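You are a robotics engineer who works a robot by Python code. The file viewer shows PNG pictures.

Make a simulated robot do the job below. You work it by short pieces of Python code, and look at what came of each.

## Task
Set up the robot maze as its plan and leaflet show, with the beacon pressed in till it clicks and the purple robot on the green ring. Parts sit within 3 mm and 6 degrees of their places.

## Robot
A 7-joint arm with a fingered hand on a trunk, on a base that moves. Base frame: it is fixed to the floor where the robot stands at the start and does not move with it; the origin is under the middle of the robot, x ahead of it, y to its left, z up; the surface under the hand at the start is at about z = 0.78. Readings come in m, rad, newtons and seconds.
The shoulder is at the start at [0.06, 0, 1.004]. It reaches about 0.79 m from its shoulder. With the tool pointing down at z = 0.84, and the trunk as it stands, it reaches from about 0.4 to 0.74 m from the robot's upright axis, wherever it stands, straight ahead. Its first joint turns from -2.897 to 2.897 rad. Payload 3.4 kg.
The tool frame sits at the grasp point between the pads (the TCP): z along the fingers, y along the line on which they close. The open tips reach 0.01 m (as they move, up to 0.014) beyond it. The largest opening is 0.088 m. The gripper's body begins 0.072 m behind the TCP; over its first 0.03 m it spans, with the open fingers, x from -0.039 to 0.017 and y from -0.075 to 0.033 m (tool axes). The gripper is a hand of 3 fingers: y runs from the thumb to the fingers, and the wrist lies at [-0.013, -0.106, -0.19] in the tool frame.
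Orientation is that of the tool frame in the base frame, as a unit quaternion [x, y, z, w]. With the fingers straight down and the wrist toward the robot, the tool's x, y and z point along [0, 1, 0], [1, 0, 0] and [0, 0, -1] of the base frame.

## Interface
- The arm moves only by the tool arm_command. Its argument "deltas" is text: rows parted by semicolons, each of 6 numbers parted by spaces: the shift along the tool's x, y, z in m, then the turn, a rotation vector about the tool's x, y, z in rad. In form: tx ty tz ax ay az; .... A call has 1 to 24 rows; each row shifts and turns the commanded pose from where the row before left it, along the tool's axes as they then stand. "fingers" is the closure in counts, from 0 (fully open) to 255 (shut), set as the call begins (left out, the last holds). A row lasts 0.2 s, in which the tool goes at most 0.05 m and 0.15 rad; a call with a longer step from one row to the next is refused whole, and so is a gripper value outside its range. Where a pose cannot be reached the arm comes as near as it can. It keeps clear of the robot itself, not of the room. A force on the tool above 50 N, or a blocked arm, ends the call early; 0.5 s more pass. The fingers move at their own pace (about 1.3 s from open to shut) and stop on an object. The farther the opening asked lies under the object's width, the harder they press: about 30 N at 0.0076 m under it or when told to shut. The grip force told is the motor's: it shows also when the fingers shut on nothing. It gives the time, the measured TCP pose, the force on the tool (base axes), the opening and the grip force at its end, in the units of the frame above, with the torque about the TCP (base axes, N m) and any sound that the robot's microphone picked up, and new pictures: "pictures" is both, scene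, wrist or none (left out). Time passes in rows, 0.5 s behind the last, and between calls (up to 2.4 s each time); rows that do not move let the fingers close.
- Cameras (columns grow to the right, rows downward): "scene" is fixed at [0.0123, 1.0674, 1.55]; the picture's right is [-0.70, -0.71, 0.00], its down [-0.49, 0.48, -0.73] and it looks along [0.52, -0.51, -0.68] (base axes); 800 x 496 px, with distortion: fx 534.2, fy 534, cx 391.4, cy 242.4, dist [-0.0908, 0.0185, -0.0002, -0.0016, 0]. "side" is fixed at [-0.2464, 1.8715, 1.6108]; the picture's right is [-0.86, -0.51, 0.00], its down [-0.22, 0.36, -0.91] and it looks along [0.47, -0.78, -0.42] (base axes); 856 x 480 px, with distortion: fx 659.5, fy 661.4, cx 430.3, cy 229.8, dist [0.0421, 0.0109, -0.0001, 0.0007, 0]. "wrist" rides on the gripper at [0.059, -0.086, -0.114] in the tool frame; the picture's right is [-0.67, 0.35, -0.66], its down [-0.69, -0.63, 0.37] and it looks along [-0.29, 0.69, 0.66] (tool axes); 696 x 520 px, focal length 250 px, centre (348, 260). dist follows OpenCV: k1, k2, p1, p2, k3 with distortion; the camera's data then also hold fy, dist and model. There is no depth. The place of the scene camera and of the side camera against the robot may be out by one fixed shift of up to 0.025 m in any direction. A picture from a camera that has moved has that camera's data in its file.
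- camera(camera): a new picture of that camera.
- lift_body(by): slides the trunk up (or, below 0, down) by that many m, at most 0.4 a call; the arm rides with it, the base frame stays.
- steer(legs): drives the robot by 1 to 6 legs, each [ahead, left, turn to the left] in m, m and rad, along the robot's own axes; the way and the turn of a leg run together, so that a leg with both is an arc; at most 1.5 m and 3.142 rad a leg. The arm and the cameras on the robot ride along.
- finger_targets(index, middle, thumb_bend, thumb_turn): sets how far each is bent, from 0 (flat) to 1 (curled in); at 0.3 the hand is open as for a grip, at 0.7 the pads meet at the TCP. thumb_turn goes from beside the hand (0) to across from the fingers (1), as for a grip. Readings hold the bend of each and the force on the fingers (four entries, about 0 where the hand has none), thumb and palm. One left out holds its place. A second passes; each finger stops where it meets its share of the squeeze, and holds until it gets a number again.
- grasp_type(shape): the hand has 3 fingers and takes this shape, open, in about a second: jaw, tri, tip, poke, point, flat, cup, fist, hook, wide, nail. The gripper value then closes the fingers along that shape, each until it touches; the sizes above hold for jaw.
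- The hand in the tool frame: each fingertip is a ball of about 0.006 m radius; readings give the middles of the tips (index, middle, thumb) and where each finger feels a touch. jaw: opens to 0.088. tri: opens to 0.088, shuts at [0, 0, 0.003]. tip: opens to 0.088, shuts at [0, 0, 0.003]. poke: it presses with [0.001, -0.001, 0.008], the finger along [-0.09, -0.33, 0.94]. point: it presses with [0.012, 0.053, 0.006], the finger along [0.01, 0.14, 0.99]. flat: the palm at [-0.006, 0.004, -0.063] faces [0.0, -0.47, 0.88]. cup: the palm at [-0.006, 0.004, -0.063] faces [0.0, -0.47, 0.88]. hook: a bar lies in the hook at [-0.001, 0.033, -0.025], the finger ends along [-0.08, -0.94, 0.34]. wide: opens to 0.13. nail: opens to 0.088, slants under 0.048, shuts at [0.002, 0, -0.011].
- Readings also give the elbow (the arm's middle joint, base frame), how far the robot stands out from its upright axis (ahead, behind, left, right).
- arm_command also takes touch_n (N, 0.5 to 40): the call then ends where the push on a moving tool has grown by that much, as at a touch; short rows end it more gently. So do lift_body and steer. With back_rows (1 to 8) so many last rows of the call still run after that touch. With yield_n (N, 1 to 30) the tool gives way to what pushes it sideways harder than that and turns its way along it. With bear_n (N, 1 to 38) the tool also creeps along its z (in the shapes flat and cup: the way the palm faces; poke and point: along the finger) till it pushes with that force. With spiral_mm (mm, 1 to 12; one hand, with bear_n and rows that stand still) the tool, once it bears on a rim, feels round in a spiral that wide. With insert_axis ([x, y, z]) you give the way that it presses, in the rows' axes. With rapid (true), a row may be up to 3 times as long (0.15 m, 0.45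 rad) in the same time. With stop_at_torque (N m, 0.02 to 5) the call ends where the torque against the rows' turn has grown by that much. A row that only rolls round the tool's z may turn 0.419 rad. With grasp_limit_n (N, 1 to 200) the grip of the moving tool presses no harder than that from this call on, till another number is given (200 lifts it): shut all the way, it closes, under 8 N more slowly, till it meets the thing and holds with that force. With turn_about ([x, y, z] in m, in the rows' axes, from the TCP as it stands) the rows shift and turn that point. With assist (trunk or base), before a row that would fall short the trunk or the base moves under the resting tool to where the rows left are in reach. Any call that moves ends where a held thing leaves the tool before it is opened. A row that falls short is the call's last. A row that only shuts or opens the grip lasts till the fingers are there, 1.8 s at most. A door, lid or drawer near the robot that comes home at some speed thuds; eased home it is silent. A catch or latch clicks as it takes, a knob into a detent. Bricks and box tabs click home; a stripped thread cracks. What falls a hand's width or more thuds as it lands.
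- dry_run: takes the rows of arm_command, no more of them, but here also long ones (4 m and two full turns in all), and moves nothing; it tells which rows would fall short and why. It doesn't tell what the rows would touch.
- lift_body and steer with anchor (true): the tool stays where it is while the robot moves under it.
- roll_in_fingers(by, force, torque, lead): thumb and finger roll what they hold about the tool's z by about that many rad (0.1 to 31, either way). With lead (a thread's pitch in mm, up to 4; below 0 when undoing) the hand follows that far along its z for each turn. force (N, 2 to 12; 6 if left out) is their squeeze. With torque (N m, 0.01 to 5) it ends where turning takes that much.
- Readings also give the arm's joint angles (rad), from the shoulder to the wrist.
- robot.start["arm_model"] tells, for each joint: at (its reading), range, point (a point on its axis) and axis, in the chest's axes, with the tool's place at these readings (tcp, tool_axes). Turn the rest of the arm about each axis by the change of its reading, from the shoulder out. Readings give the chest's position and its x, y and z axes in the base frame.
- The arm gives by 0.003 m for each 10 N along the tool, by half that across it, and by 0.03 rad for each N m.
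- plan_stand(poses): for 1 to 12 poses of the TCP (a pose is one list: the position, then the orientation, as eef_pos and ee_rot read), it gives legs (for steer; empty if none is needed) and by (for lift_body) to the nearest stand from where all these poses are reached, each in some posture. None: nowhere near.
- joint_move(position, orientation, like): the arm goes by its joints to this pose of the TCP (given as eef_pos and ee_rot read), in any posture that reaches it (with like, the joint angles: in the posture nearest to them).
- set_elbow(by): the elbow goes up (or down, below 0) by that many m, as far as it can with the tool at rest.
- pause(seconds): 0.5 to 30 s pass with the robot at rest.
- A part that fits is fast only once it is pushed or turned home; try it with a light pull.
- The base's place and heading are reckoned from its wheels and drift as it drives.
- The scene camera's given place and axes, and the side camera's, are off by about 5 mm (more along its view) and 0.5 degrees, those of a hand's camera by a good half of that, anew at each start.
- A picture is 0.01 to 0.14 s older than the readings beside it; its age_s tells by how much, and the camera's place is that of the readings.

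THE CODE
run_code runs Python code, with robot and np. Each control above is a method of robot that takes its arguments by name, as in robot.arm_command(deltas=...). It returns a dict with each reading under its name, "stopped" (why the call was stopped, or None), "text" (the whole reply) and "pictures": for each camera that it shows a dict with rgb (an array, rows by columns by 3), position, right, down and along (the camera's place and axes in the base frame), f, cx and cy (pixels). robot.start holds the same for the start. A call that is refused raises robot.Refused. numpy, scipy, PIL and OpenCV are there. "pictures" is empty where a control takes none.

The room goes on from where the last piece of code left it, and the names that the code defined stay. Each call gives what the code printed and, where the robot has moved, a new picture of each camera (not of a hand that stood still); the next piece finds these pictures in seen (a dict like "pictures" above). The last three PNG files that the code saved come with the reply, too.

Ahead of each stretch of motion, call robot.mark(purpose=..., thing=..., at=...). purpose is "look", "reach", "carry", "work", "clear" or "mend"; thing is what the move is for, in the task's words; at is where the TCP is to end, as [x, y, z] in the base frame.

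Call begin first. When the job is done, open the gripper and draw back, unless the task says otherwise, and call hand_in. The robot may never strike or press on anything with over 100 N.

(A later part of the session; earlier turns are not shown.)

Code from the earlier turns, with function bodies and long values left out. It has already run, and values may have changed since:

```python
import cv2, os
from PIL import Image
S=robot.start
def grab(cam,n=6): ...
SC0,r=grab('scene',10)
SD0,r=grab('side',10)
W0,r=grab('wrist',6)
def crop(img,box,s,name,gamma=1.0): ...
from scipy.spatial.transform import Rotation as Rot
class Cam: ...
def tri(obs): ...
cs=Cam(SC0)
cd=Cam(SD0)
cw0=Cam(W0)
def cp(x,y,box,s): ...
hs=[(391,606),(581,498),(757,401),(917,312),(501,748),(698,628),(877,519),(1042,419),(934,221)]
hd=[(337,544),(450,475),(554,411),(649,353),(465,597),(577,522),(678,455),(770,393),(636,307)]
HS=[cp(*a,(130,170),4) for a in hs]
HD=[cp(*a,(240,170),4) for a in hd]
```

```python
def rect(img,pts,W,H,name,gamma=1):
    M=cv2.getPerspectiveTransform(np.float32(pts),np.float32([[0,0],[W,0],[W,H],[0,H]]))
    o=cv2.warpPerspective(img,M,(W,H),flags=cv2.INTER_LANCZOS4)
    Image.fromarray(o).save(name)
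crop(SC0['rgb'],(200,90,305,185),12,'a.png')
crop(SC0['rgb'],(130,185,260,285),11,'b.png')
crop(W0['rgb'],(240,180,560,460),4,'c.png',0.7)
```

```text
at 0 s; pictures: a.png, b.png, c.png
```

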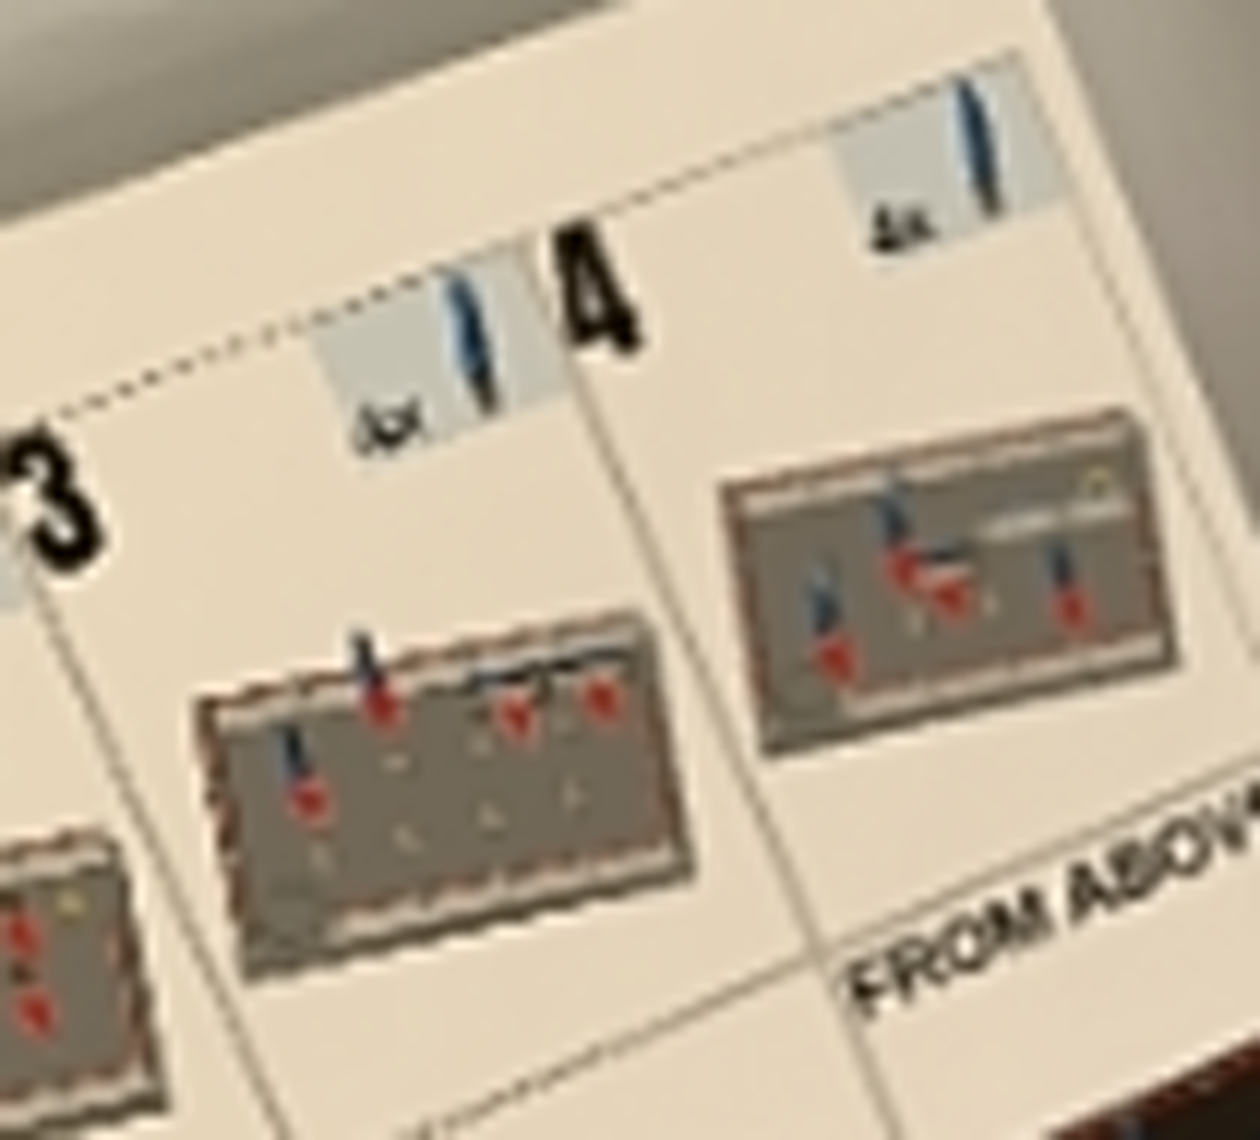

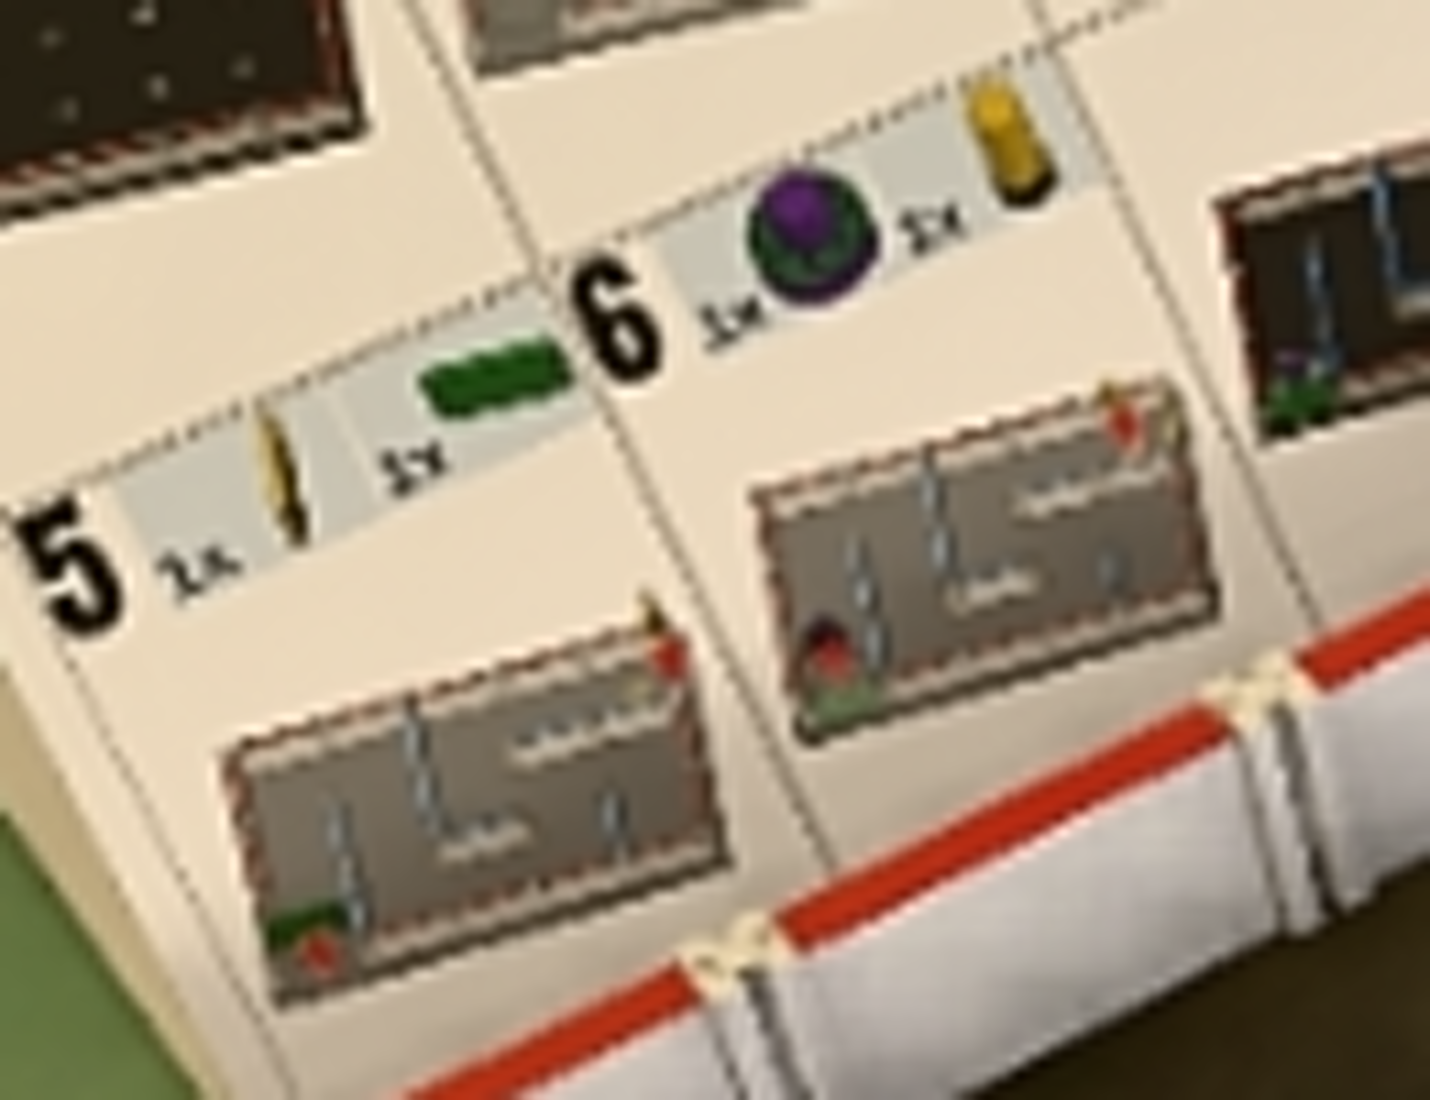

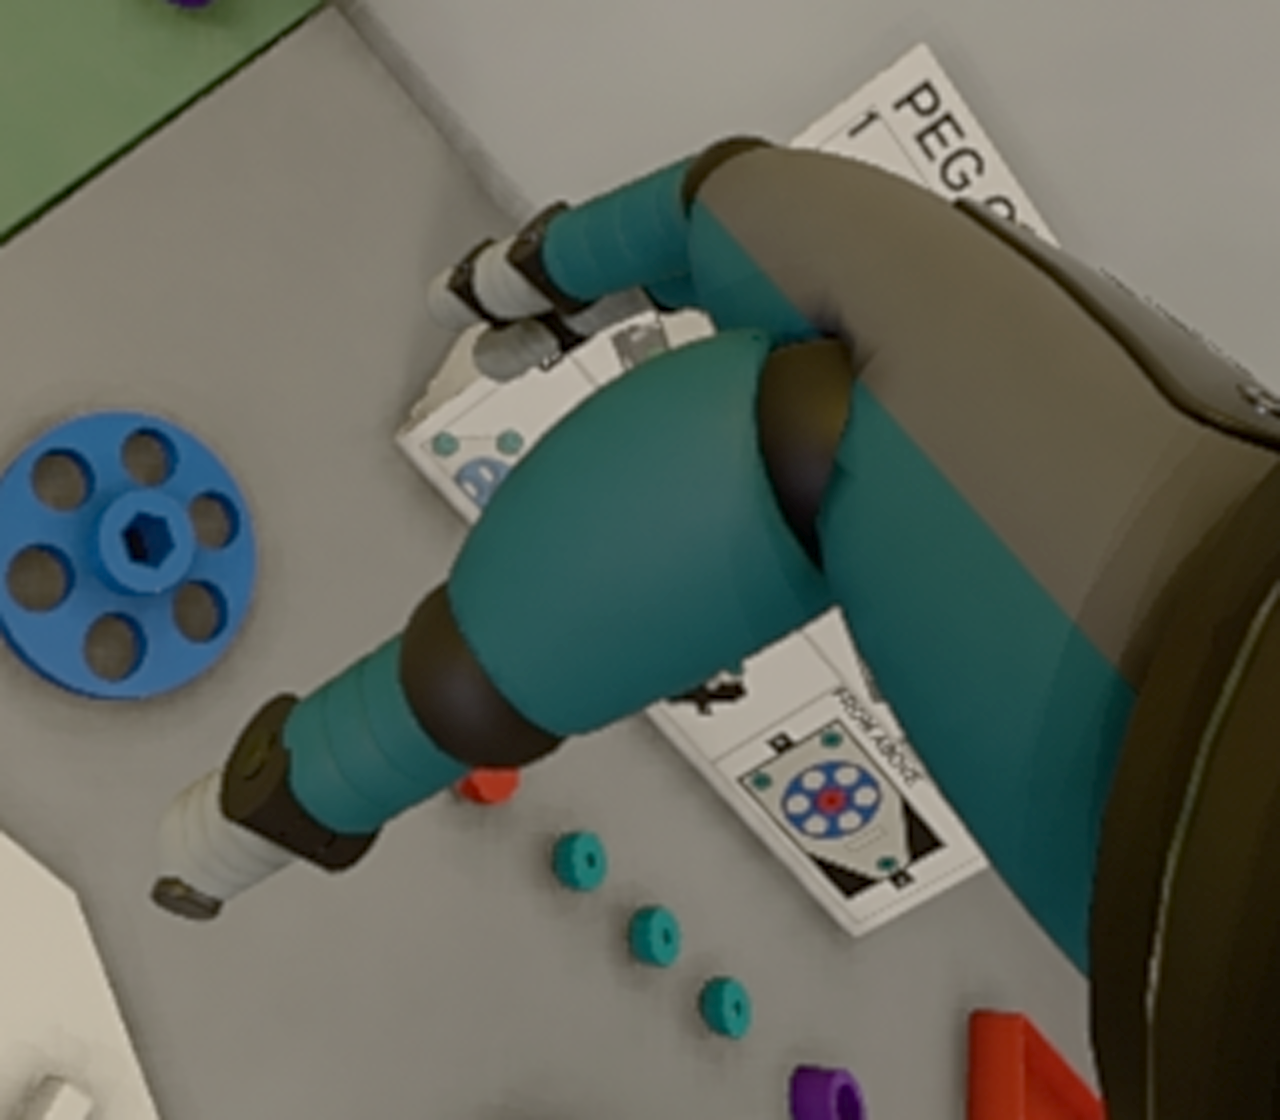

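```python
ps=[(668,597),(770,537),(864,480),(955,425),(791,678),(893,614),(986,556),(1076,496)]
pd=[(726,460),(801,413),(873,368),(939,323),(863,498),(936,450),(1005,402),(1073,355)]
RP=[]
for a,b in zip(ps,pd):
    P,e=tri([(cs,cp(*a,(360,120),6)),(cd,cp(*b,(390,170),8))]); RP.append(P); print(P,e)
RP=np.array(RP)
print('walls')
ws=[((500,547),(668,450)),((412,487),(581,395)),((327,427),(494,341)),((248,369),(414,289)),((748,403),(899,318)),((661,348),(812,264)),((579,296),(727,215)),((498,246),(646,168)),((173,314),(338,238)),((420,195),(570,123))]
wd=[((538,460),(668,380)),((433,430),(560,350)),((331,401),(461,325)),((230,372),(361,300)),((730,341),(845,268)),((627,314),(744,244)),((527,287),(648,218)),((432,262),(552,195)),((130,345),(268,277)),((333,235),(460,172))]
RW=[]
for a,b in zip(ws,wd):
    Q=[tri([(cs,cp(*a[k],(360,120),6)),(cd,cp(*b[k],(390,170),8))])[0] for k in (0,1)]
    RW.append((Q[0]+Q[1])/2); d=Q[0]-Q[1]
    print(RW[-1],np.linalg.norm(d),np.degrees(np.arctan2(-d[0],d[1])))
RW=np.array(RW)
print('board post tops')
for a,b in [((372,982),(484,660)),((603,835),(598,575)),((1346,364),(988,308)),((950,70),(627,203)),((1066,157),(733,236)),((60,510),(80,493))]:
    print(tri([(cs,cp(*a,(130,170),4)),(cd,cp(*b,(240,170),4))]))
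print('robot box corners')
print(tri([(cs,np.array([651,262.])),(cd,np.array([614,231.]))]))
print('plan top', tri([(cs,np.array([423.5,43.])),(cd,np.array([411,123.]))]),tri([(cs,np.array([307,83.])),(cd,np.array([340,150.]))]))
print('leaflet top', tri([(cs,np.array([283,79.])),(cd,np.array([324,147.]))]),tri([(cs,np.array([83,152.])),(cd,np.array([200,191.]))]))

AM=S['arm_model']
def fk(q):
    # in chest axes
    R=np.eye(3); t=np.zeros(3); pts=[]
    for i in range(7):
        p=np.array(AM['point'][i]); a=np.array(AM['axis'][i]); a=a/np.linalg.norm(a)
        pts.append(R@p+t)
        Ri=Rot.from_rotvec(a*(q[i]-AM['at'][i])).as_matrix()
        t=R@(p-Ri@p)+t; R=R@Ri
    return R@np.array(AM['tcp'])+t, R@np.array(AM['tool_axes']).T, np.array(pts)
print(fk(S['joint angles']))
```

```text
[0.4835 0.382  0.8509] [array([-1. , -0.7]), array([0.8, 0.4])]
[0.4797 0.3312 0.85  ] [array([-1. , -0.7]), array([0.8, 0.3])]
[0.4754 0.2825 0.8501] [array([-0.9, -0.5]), array([0.7, 0.3])]
[0.4719 0.2332 0.8501] [array([-1.1, -0.6]), array([0.9, 0.3])]
[0.4298 0.3846 0.8506] [array([-1.2, -0.7]), array([0.9, 0.3])]
[0.4264 0.3328 0.849 ] [array([-1.2, -0.7]), array([1. , 0.3])]
[0.4209 0.2875 0.8511] [array([-1.3, -0.7]), array([1. , 0.3])]
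[0.4169 0.2383 0.8518] [array([-1.1, -0.5]), array([0.9, 0.2])]
walls
[0.5488 0.3469 0.8371] 0.08402149020209128 -5.022332047057329
[0.5935 0.3438 0.8369] 0.08423066735150596 -4.415033318112361
[0.6385 0.3401 0.8362] 0.08304203829212499 -5.118563688592396
[0.6854 0.3335 0.8338] 0.08332199756634431 -4.998483790183478
[0.538  0.2213 0.8385] 0.08304526007008689 -5.057340228310131
[0.5848 0.2137 0.8359] 0.08745580780447747 -3.1728339085365596
[0.6288 0.2106 0.8361] 0.08364291618532452 -4.80627146732048
[0.6736 0.2062 0.8351] 0.08553769073538328 -3.501338944715274
[0.7329 0.3258 0.8307] 0.08277648252315817 -6.536305273549924
[0.7201 0.1999 0.8335] 0.08435087452008487 -5.618561115837486
board post tops
(array([0.4571, 0.973 , 0.8494]), [array([-0.6, -0.5]), array([0.5, 0.3])])
(array([0.4518, 0.8753, 0.8482]), [array([-1.4, -1.1]), array([1.1, 0.6])])
(array([0.4152, 0.4796, 0.8499]), [array([-1.2, -0.7]), array([0.9, 0.4])])
(array([0.7141, 0.4536, 0.845 ]), [array([-0.8, -0.8]), array([0.7, 0.5])])
(array([0.6207, 0.4593, 0.843 ]), [array([-1.4, -1.2]), array([1.2, 0.8])])
(array([0.7576, 0.9504, 0.8445]), [array([-1. , -1.1]), array([0.8, 0.8])])
robot box corners
(array([0.1578, 0.2494, 0.865 ]), [array([1. , 0.2]), array([-0.7,  0. ])])
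plan top (array([0.8915, 0.0923, 1.0128]), [array([-0.9, -1.4]), array([0.8, 1. ])]) (array([0.9144, 0.4401, 1.0152]), [array([-0.5, -0.9]), array([0.4, 0.6])])
leaflet top (array([0.9335, 0.4873, 1.0342]), [array([-0.4, -0.8]), array([0.3, 0.5])]) (array([0.9579, 0.9093, 1.0379]), [array([-0.8, -1.2]), array([0.6, 0.9])])
(array([ 0.5037, -0.0779,  0.0277]), array([[ 0.0006,  1.    , -0.0002],
       [ 1.    , -0.0006,  0.002 ],
       [ 0.002 , -0.0002, -1.    ]]), array([[ 0.0603, -0.0004, -0.1532],
       [ 0.0604, -0.0004,  0.0003],
       [ 0.0623,  0.0003,  0.0784],
       [ 0.0997, -0.0072,  0.2599],
       [ 0.2007, -0.0352,  0.2689],
       [ 0.3978, -0.0909,  0.2174],
       [ 0.4399, -0.0909,  0.1615]]))
at 0 s; pictures: none, as the robot has not moved
```

```python
TH0=np.radians(-4.7)
def Rz(a): return Rot.from_rotvec([0,0,a]).as_matrix()
RDOWN=np.array([[0,1,0],[1,0,0],[0,0,-1.]]).T
def Rtool(yaw): return Rz(yaw)@RDOWN
def pose_of(r): return np.array(r['eef_pos'],float), Rot.from_quat(r['ee_rot']).as_matrix()
def rows_from(p0,R0,poses):
    out=[]
    for p,R in poses:
        out.append(np.r_[R0.T@(p-p0), Rot.from_matrix(R0.T@R).as_rotvec()]); p0,R0=p,R
    return out
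def fmt(rows): return '; '.join(' '.join('%.5f'%v for v in r) for r in rows)
def G0(i,j,z=0.838):
    o=np.array([0.5492,0.8671]); u=np.array([np.sin(TH0),-np.cos(TH0)]); v=np.array([np.cos(TH0),np.sin(TH0)])
    return np.r_[o+u*0.1*(i-1)+v*0.1*(j-1),z]
tg={'p0':(RP[0],0),'p3':(RP[3],0),'p4':(RP[4],0),'p7':(RP[7],0),'h12':(G0(1,2),0),'h41':(G0(4,1),0),'wY':(RW[9],0),'wG':(RW[8],0),'w0':(RW[0],0),
 '1,1.5':(G0(1,1.5),90),'2,2.5':(G0(2,2.5),90),'1,.5':(G0(1,.5),90),'4,.5':(G0(4,.5),90),'4,.5b':(G0(4,.5),-90),'gate':(G0(.5,0),0),'yg':(G0(5,2.5),-90),'ygb':(G0(5,2.5),90),'beac':(np.array([.543,.094,.84]),-30)}
p0,R0=pose_of(S)
for st in [(0.10,0.52),(0.14,0.55)]:
    print('STAND',st)
    for k,(P,yw) in tg.items():
        q=Rz(-TH0)@(np.r_[P[:2],0.835]-np.r_[st,0])
        r=robot.dry_run(deltas=fmt(rows_from(p0,R0,[(q+[0,0,.09],Rtool(np.radians(yw))),(q,Rtool(np.radians(yw)))])))
        print(k,q,r['text'][:230].replace('\n',' | '))
```

```text
STAND (0.1, 0.52)
p0 [ 0.3935 -0.1062  0.835 ] every row is in reach | fingertips at the last pose, as now bent (base frame): [[0.443, -0.102, 0.834], [0.444, -0.116, 0.833], [0.344, -0.107, 0.835]]
p3 [ 0.3942 -0.2554  0.835 ] every row is in reach | fingertips at the last pose, as now bent (base frame): [[0.444, -0.251, 0.834], [0.445, -0.265, 0.833], [0.345, -0.256, 0.835]]
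p4 [ 0.3398 -0.108   0.835 ] would fall short: row 2 (row 2: joint 4 at its end (1 is at the shoulder); short by 0.069 m and 0.0 rad; the last pose is in reach with the trunk moved by -0.1 m; with assist the robot looks for a place from which the rows are in 
p7 [ 0.3389 -0.2548  0.835 ] every row is in reach | fingertips at the last pose, as now bent (base frame): [[0.389, -0.251, 0.834], [0.39, -0.265, 0.833], [0.29, -0.256, 0.835]]
h12 [0.5192 0.3827 0.835 ] every row is in reach | fingertips at the last pose, as now bent (base frame): [[0.569, 0.387, 0.833], [0.57, 0.373, 0.832], [0.47, 0.382, 0.834]]
h41 [0.4192 0.0827 0.835 ] every row is in reach | fingertips at the last pose, as now bent (base frame): [[0.469, 0.087, 0.833], [0.47, 0.073, 0.832], [0.37, 0.082, 0.834]]
wY [ 0.6442 -0.2683  0.835 ] every row is in reach | fingertips at the last pose, as now bent (base frame): [[0.694, -0.264, 0.834], [0.695, -0.278, 0.833], [0.595, -0.269, 0.835]]
wG [ 0.6467 -0.1417  0.835 ] every row is in reach | fingertips at the last pose, as now bent (base frame): [[0.696, -0.138, 0.833], [0.697, -0.152, 0.832], [0.597, -0.143, 0.834]]
w0 [ 0.4615 -0.1357  0.835 ] every row is in reach | fingertips at the last pose, as now bent (base frame): [[0.511, -0.132, 0.833], [0.512, -0.146, 0.833], [0.412, -0.137, 0.835]]
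1,1.5 [0.4692 0.3827 0.835 ] every row is in reach | fingertips at the last pose, as now bent (base frame): [[0.465, 0.431, 0.833], [0.479, 0.432, 0.832], [0.47, 0.332, 0.834]]
2,2.5 [0.5692 0.2827 0.835 ] every row is in reach | fingertips at the last pose, as now bent (base frame): [[0.565, 0.331, 0.833], [0.579, 0.332, 0.832], [0.57, 0.232, 0.834]]
1,.5 [0.3692 0.3827 0.835 ] every row is in reach | fingertips at the last pose, as now bent (base frame): [[0.365, 0.431, 0.833], [0.379, 0.432, 0.832], [0.37, 0.332, 0.834]]
4,.5 [0.3692 0.0827 0.835 ] every row is in reach | fingertips at the last pose, as now bent (base frame): [[0.365, 0.131, 0.833], [0.379, 0.132, 0.832], [0.37, 0.032, 0.835]]
4,.5b [0.3692 0.0827 0.835 ] every row is in reach | fingertips at the last pose, as now bent (base frame): [[0.375, 0.033, 0.834], [0.361, 0.032, 0.833], [0.37, 0.132, 0.834]]
gate [0.3192 0.4327 0.835 ] every row is in reach | fingertips at the last pose, as now bent (base frame): [[0.369, 0.437, 0.833], [0.37, 0.423, 0.832], [0.27, 0.432, 0.834]]
yg [ 0.5692 -0.0173  0.835 ] every row is in reach | fingertips at the last pose, as now bent (base frame): [[0.575, -0.067, 0.833], [0.561, -0.068, 0.832], [0.57, 0.032, 0.834]]
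ygb [ 0.5692 -0.0173  0.835 ] every row is in reach | fingertips at the last pose, as now bent (base frame): [[0.565, 0.031, 0.833], [0.579, 0.032, 0.832], [0.57, -0.068, 0.834]]
beac [ 0.4764 -0.3883  0.835 ] every row is in reach | fingertips at the last pose, as now bent (base frame): [[0.522, -0.409, 0.834], [0.516, -0.422, 0.833], [0.434, -0.364, 0.835]]
STAND (0.14, 0.55)
p0 [ 0.3561 -0.1393  0.835 ] every row is in reach | fingertips at the last pose, as now bent (base frame): [[0.406, -0.135, 0.834], [0.407, -0.149, 0.833], [0.307, -0.14, 0.835]]
p3 [ 0.3568 -0.2886  0.835 ] every row is in reach | fingertips at the last pose, as now bent (base frame): [[0.407, -0.284, 0.834], [0.408, -0.298, 0.833], [0.308, -0.289, 0.835]]
p4 [ 0.3023 -0.1411  0.835 ] would fall short: row 2 (row 2: joint 4 at its end (1 is at the shoulder); short by 0.079 m and 0.0 rad; the last pose is in reach with the trunk moved by -0.1 m; with assist the robot looks for a place from which the rows are in 
p7 [ 0.3015 -0.288   0.835 ] every row is in reach | fingertips at the last pose, as now bent (base frame): [[0.351, -0.284, 0.834], [0.352, -0.298, 0.833], [0.252, -0.289, 0.835]]
h12 [0.4818 0.3496 0.835 ] every row is in reach | fingertips at the last pose, as now bent (base frame): [[0.532, 0.354, 0.833], [0.533, 0.34, 0.832], [0.433, 0.349, 0.834]]
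h41 [0.3818 0.0496 0.835 ] would fall short: row 2 (row 2: joint 4 at its end (1 is at the shoulder); short by 0.055 m and 0.0 rad; the last pose is in reach with the trunk moved by -0.1 m; with assist the robot looks for a place from which the rows are in 
wY [ 0.6068 -0.3014  0.835 ] every row is in reach | fingertips at the last pose, as now bent (base frame): [[0.657, -0.297, 0.834], [0.658, -0.311, 0.833], [0.558, -0.302, 0.835]]
wG [ 0.6092 -0.1748  0.835 ] every row is in reach | fingertips at the last pose, as now bent (base frame): [[0.659, -0.171, 0.833], [0.66, -0.185, 0.832], [0.56, -0.176, 0.835]]
w0 [ 0.4241 -0.1689  0.835 ] every row is in reach | fingertips at the last pose, as now bent (base frame): [[0.474, -0.165, 0.834], [0.475, -0.179, 0.833], [0.375, -0.17, 0.835]]
1,1.5 [0.4318 0.3496 0.835 ] every row is in reach | fingertips at the last pose, as now bent (base frame): [[0.428, 0.398, 0.833], [0.442, 0.399, 0.832], [0.433, 0.299, 0.834]]
2,2.5 [0.5318 0.2496 0.835 ] every row is in reach | fingertips at the last pose, as now bent (base frame): [[0.528, 0.298, 0.833], [0.542, 0.299, 0.832], [0.533, 0.199, 0.834]]
1,.5 [0.3318 0.3496 0.835 ] every row is in reach | fingertips at the last pose, as now bent (base frame): [[0.328, 0.398, 0.833], [0.342, 0.399, 0.832], [0.333, 0.299, 0.834]]
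4,.5 [0.3318 0.0496 0.835 ] every row is in reach | fingertips at the last pose, as now bent (base frame): [[0.328, 0.098, 0.833], [0.342, 0.099, 0.832], [0.333, -0.001, 0.835]]
4,.5b [0.3318 0.0496 0.835 ] every row is in reach | fingertips at the last pose, as now bent (base frame): [[0.338, 0.0, 0.834], [0.324, -0.001, 0.833], [0.333, 0.099, 0.834]]
gate [0.2818 0.3996 0.835 ] every row is in reach | fingertips at the last pose, as now bent (base frame): [[0.332, 0.404, 0.833], [0.333, 0.39, 0.832], [0.233, 0.399, 0.834]]
yg [ 0.5318 -0.0504  0.835 ] every row is in reach | fingertips at the last pose, as now bent (base frame): [[0.538, -0.1, 0.833], [0.524, -0.101, 0.832], [0.533, -0.001, 0.834]]
ygb [ 0.5318 -0.0504  0.835 ] every row is in reach | fingertips at the last pose, as now bent (base frame): [[0.528, -0.002, 0.833], [0.542, -0.001, 0.832], [0.533, -0.101, 0.834]]
beac [ 0.439  -0.4214  0.835 ] every row is in reach | fingertips at the last pose, as now bent (base frame): [[0.485, -0.442, 0.834], [0.479, -0.455, 0.833], [0.397, -0.397, 0.835]]
at 0 s; pictures: scene, wrist, side
```

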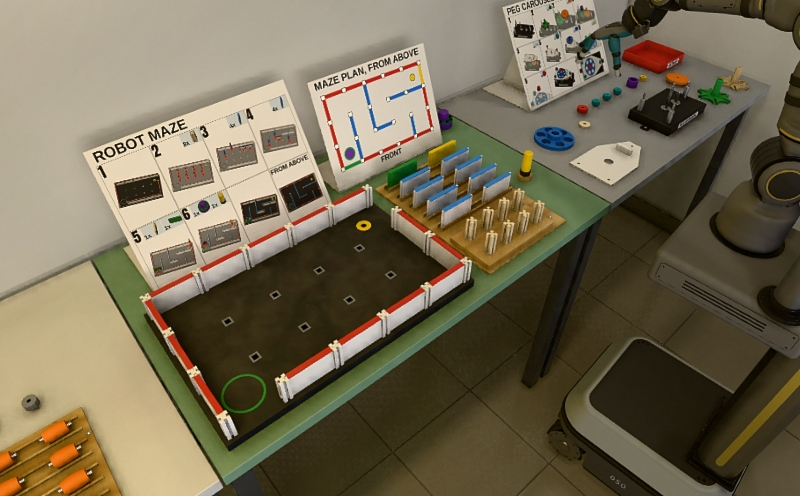

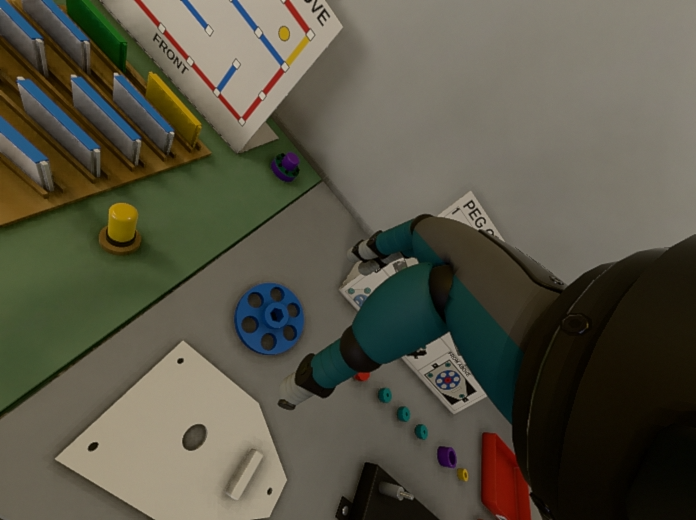

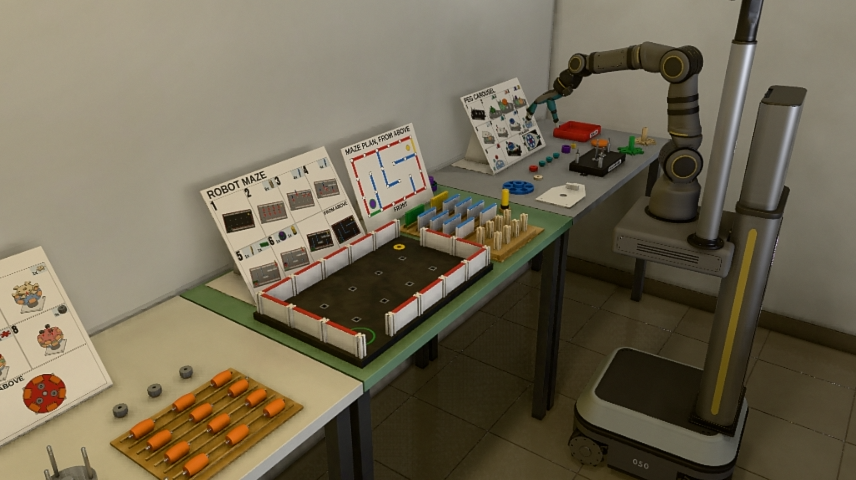

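```python
robot.mark(purpose='reach',thing='posts in the rack',at=[0.534,0.432,1.03])
r=robot.steer(legs=[[0.0175,0.551,-0.080]])
print(r['text'])
LAST=r
```

```text
t: 3.2
eef_pos: [0.5347, 0.422, 1.0308]
ee_rot: [0.738, 0.674, 0.0, 0.001]
wrist_force: [0.0, 0.3, 0.3]
moment: [0.0, -0.07, 0.02]
width: 0.0876
finger_force: 0.0
shape: jaw
bend: [0.3, 0.3, 0.3, 0.97]
finger forces: [0.0, 0.0, 0.1, 0.1, 0.0, 0.1]
fingertips: [[0.0047, 0.0492, 0.0018], [-0.0088, 0.0501, 0.0032], [0.0002, -0.0507, 0.0009]]
joint angles: [-0.396, 0.026, -0.668, 1.796, 0.269, 0.712, -0.415]
elbow: [0.1364, 0.53, 1.2643]
trunk travel left (down, up): [-0.477, 0.113]
robot x, y, heading: [0.043, 0.5422, -0.086]
stands out: [0.567, 0.245, 0.268, 0.263]
chest position: [0.0406, 0.5444, 1.0032]
chest axes: [[0.9961, -0.0877, 0.0004], [0.0877, 0.9961, 0.0001], [-0.0004, 0.0, 1.0]]
at 3 s; pictures: scene, wrist, side
```

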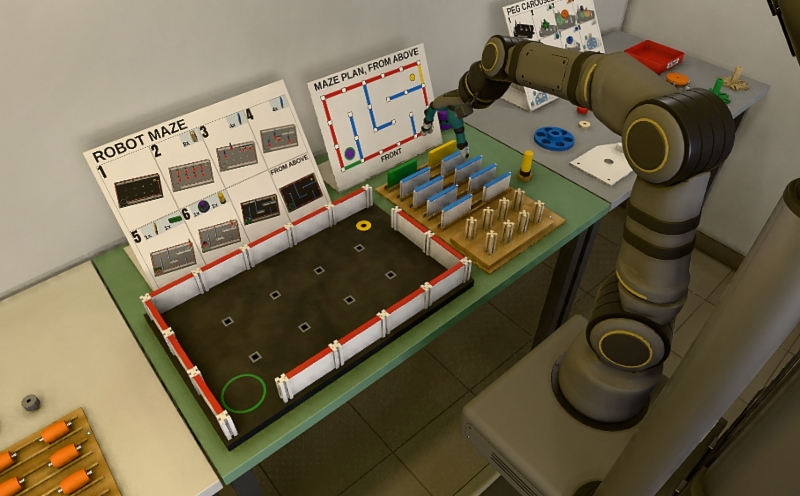

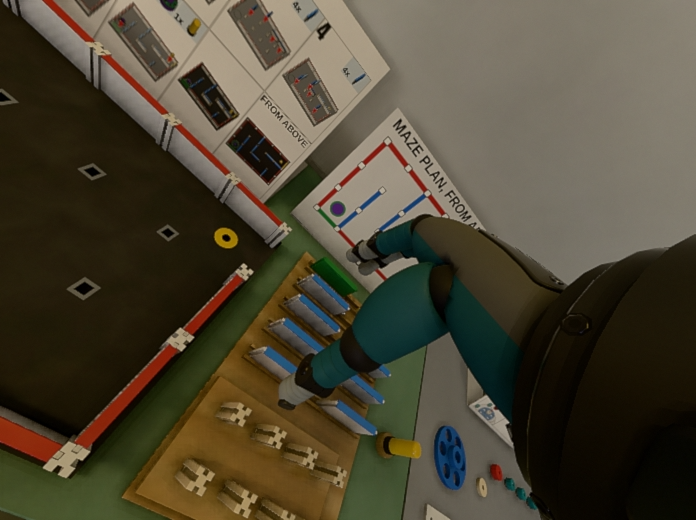

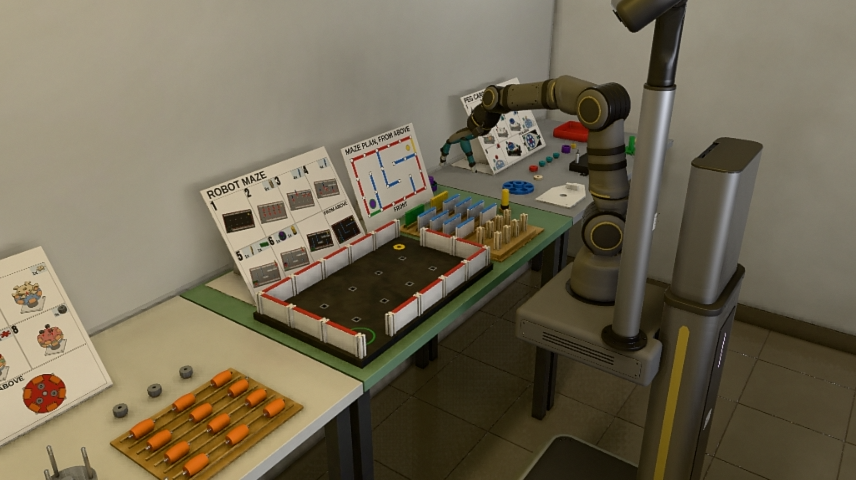

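```python
VIEWS=[]
def view(tag,n=6,r=None):
    p,_=grab('wrist',n)
    r=r or LAST
    P,R=pose_of(r)
    v=dict(tag=tag,p=p,img=p['rgb'],fl=p['fl'],P=P,R=R,r={k:x for k,x in r.items() if k!='pictures'})
    VIEWS.append(v); return v
v=view('stand1',8)
c=Cam(v['p'])
print(c.pos, v['R'].T@(c.pos-v['P']), '\n', c.R@v['R'], c.fx)
P0,R0=pose_of(S); print(R0.T@(cw0.pos-P0),'\n',cw0.R@R0)
print(robot.camera(camera='wrist').keys())
crop(v['img'],(160,385,360,520),7,'a.png',0.8)
crop(v['img'],(0,130,300,490),4,'b.png',0.7)
crop(v['img'],(100,0,400,200),5,'c.png',0.8)
```

```text
[0.4529 0.4877 1.1458] [ 0.0579 -0.0872 -0.1152] 
 [[-0.6686  0.3507 -0.6558]
 [-0.6877 -0.6272  0.3657]
 [-0.283   0.6955  0.6605]] 249.5
[ 0.0576 -0.0859 -0.1142] 
 [[-0.6688  0.3491 -0.6564]
 [-0.6862 -0.6295  0.3644]
 [-0.286   0.6941  0.6606]]
dict_keys(['stopped', 'text', 'taken', 'pictures'])
at 3 s; pictures: a.png, b.png, c.png
```

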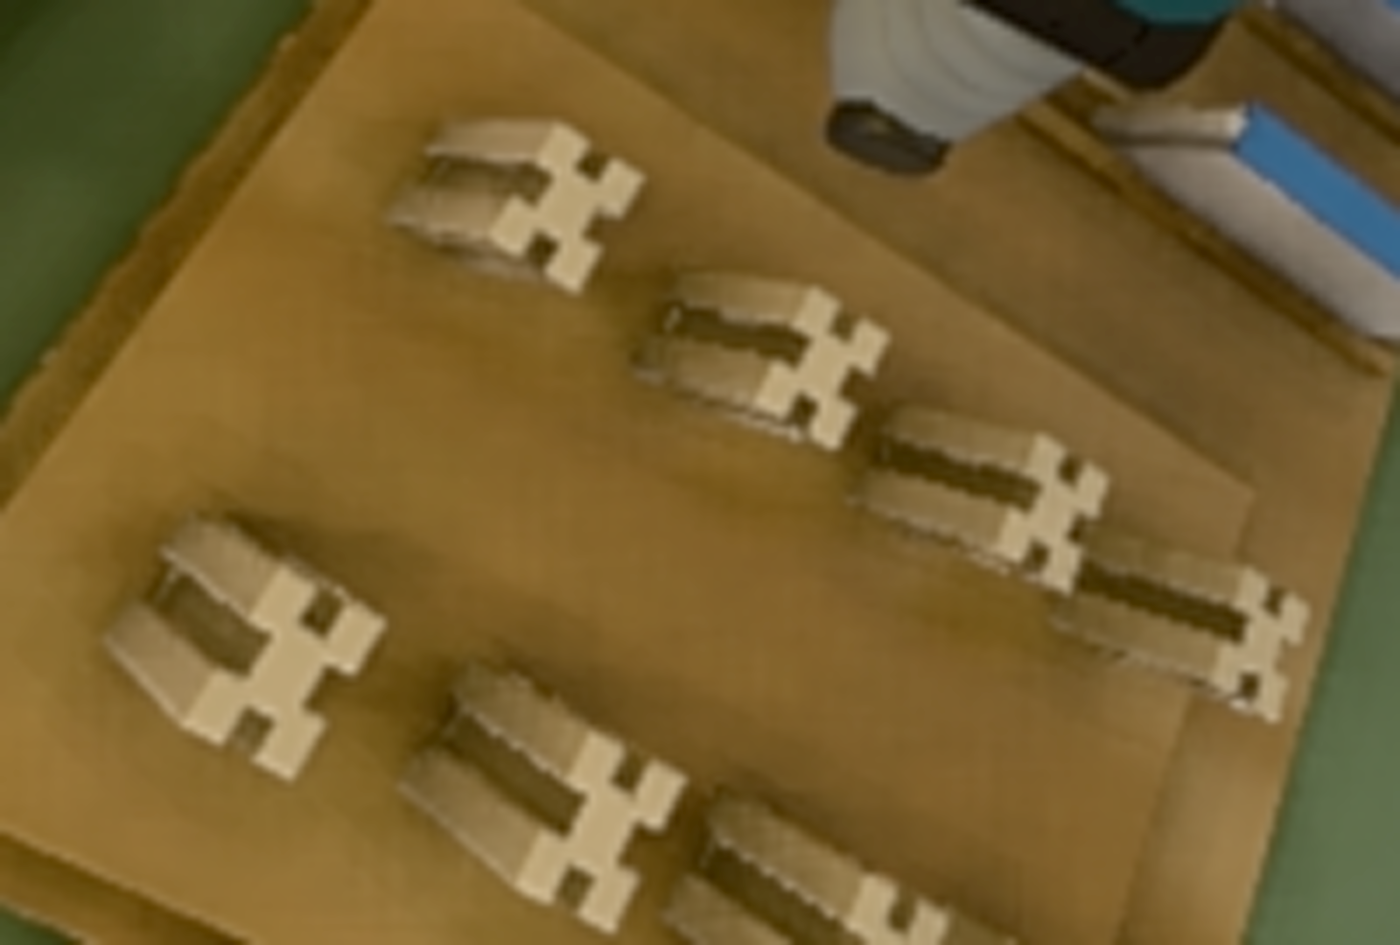

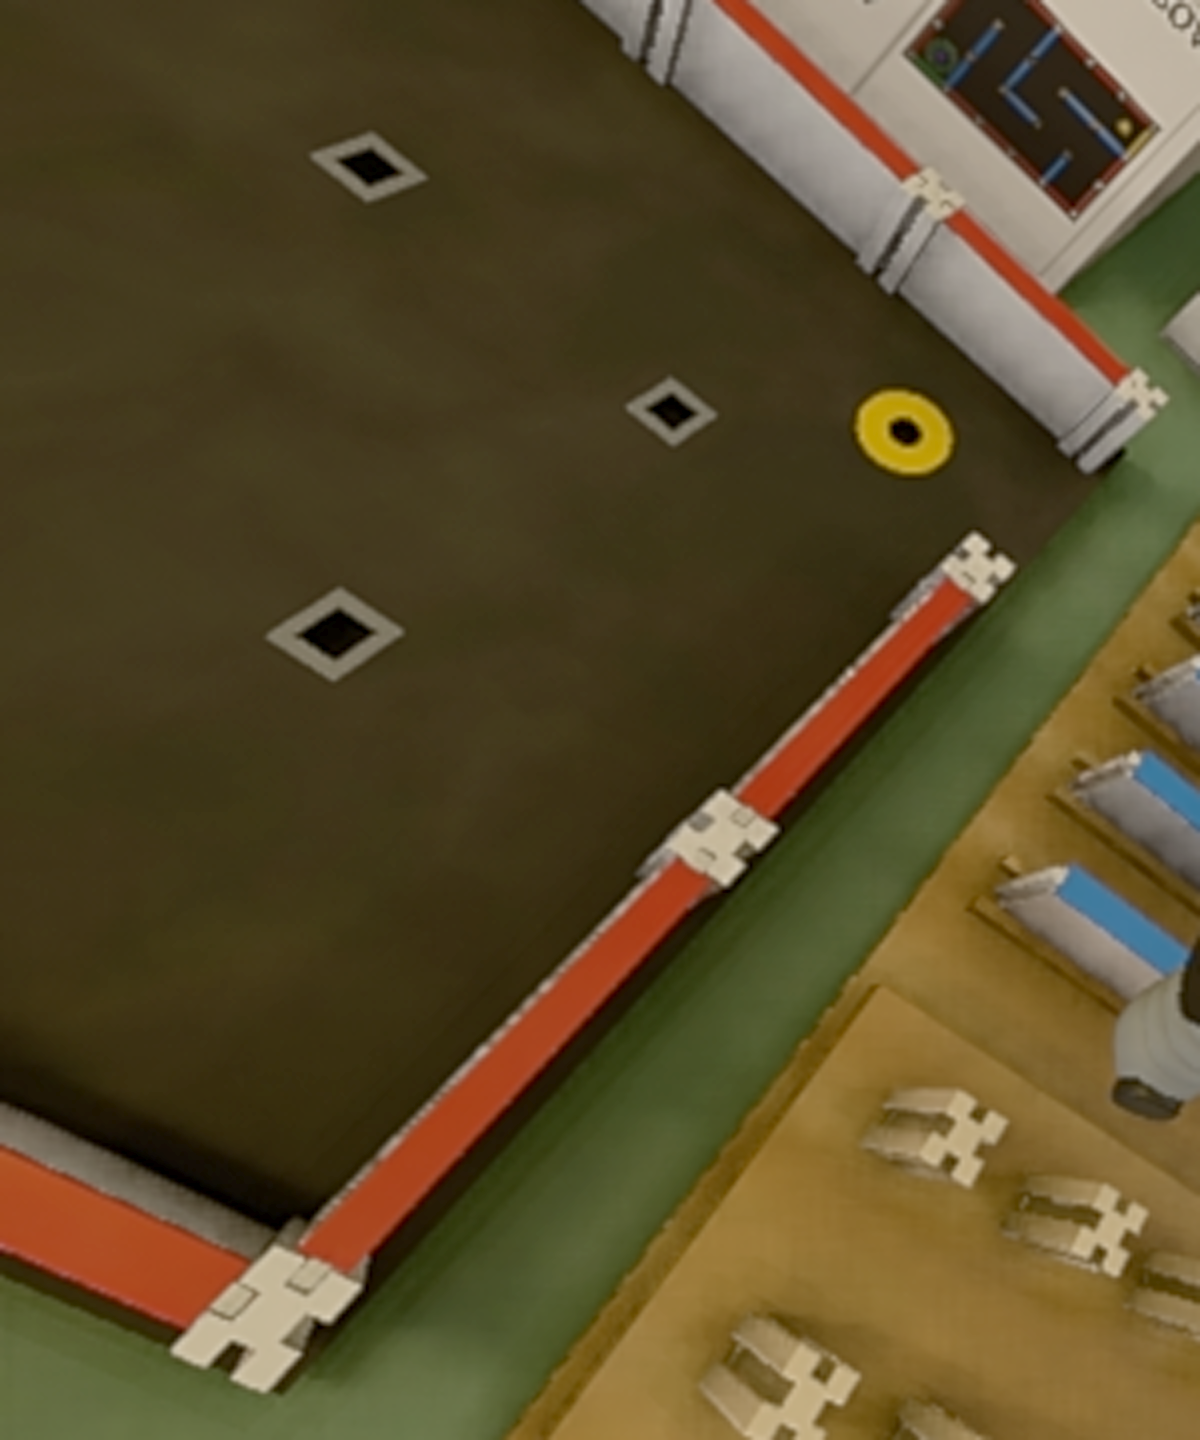

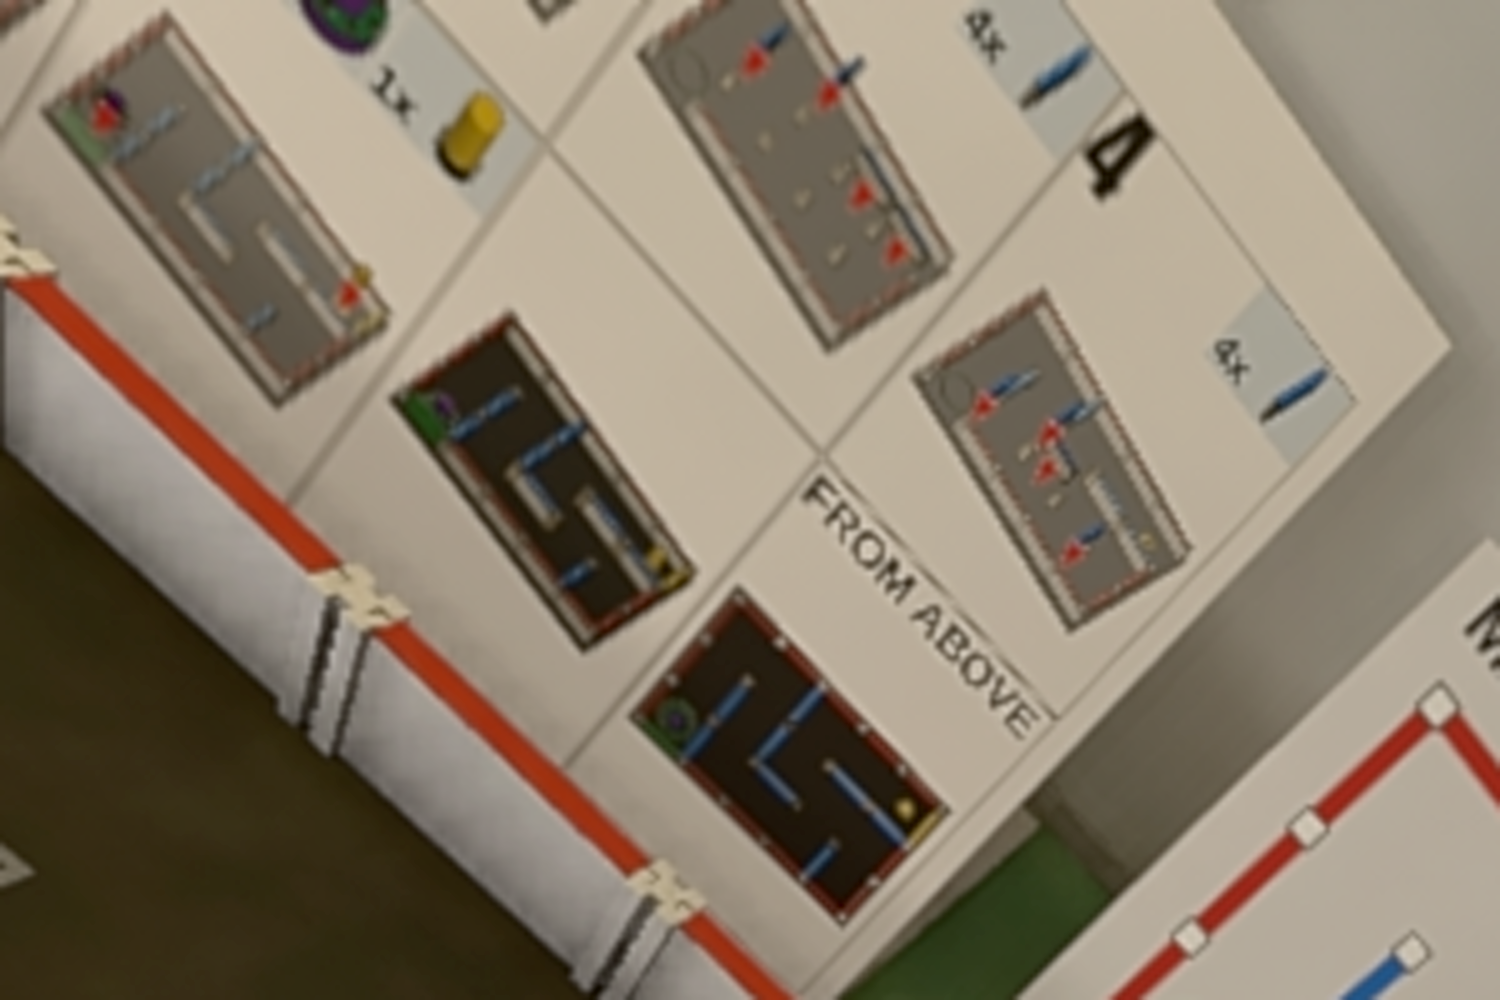

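```python
for i in range(3):
    p=robot.camera(camera='wrist')['pictures']['wrist']; print(p['position'],p['right'],p['along'],p['age_s'])
print(LAST['eef_pos'],LAST['ee_rot'],LAST['joint angles'],LAST['pictures'].keys())
def ortho(cam,img,ctr,z,half,res=0.0001,yaw=TH0,grid=None):
    # top view: up = board forward, left = board left
    hw,hh=(half,half) if np.isscalar(half) else half
    xs=np.arange(-hw,hw+1e-9,res); ys=np.arange(-hh,hh+1e-9,res)
    U,V=np.meshgrid(xs,ys)
    f=np.array([np.cos(yaw),np.sin(yaw)]); rt=np.array([np.sin(yaw),-np.cos(yaw)])
    P=np.zeros(U.shape+(3,)); P[...,:2]=np.asarray(ctr)[:2]+U[...,None]*rt-V[...,None]*f; P[...,2]=z
    uv=cam.proj(P.reshape(-1,3)).reshape(U.shape+(2,)).astype(np.float32)
    o=cv2.remap(img,uv[...,0],uv[...,1],cv2.INTER_CUBIC)
    if grid:
        o=o.copy()
        for g in np.arange(-int(hw/grid),int(hw/grid)+1):
            x=int(round((g*grid+hw)/res)); cv2.line(o,(x,0),(x,o.shape[0] if g==0 else 12),(0,255,255),1)
        for g in np.arange(-int(hh/grid),int(hh/grid)+1):
            y=int(round((g*grid+hh)/res)); cv2.line(o,(0,y),(o.shape[1] if g==0 else 12,y),(0,255,255),1)
    return o
def save(im,name,gamma=1):
    im=np.clip(im,0,255)
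    Image.fromarray((255*(im/255.)**gamma).astype(np.uint8)).save(name)
for nm,uv,z in [('h41',cp(335,634,(0,130),4),.797),('h42',cp(671,411,(0,130),4),.797),('h32',cp(368,166,(0,130),4),.797),('bea',cp(904,432,(0,130),4),.797),
   ('p50',cp(267,1320,(0,130),4),.847),('p51',cp(722,838,(0,130),4),.847),('p52',cp(977,567,(0,130),4),.847),('r0',cp(568,207,(160,385),7),.847),('r4',cp(286,670,(160,385),7),.847)]:
    print(nm,c.onz(uv,z))
save(ortho(c,v['img'],(0.53,0.47),0.847,(0.2,0.16),0.0003),'a.png',0.8)
save(np.hstack([ortho(c,v['img'],c.onz(cp(267,1320,(0,130),4),.847),0.847,0.025,0.0001,grid=.005),ortho(c,v['img'],c.onz(cp(286,670,(160,385),7),.847),0.847,0.025,0.0001,grid=.005),ortho(c,v['img'],c.onz(cp(335,634,(0,130),4),.797),0.797,0.025,0.0001,grid=.005)]),'b.png',0.8)
```

```text
[0.4529 0.4877 1.1458] [ 0.2879 -0.6966  0.6572] [ 0.6679 -0.3457 -0.6591] 0.026
[0.4529 0.4877 1.1458] [ 0.2879 -0.6966  0.6572] [ 0.6679 -0.3457 -0.6591] 0.026
[0.4529 0.4877 1.1458] [ 0.2879 -0.6966  0.6572] [ 0.6679 -0.3457 -0.6591] 0.026
[0.5347, 0.422, 1.0308] [0.738, 0.674, 0.0, 0.001] [-0.396, 0.026, -0.668, 1.796, 0.269, 0.712, -0.415] dict_keys(['scene'])
h41 [0.5241 0.5681 0.797 ]
h42 [0.6236 0.5604 0.797 ]
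h32 [0.6315 0.6598 0.797 ]
bea [0.6692 0.5069 0.797 ]
p50 [0.4165 0.4767 0.847 ]
p51 [0.5159 0.4689 0.847 ]
p52 [0.6153 0.4614 0.847 ]
r0 [0.4836 0.3765 0.847 ]
r4 [0.4293 0.3811 0.847 ]
at 3 s; pictures: a.png, b.png
```

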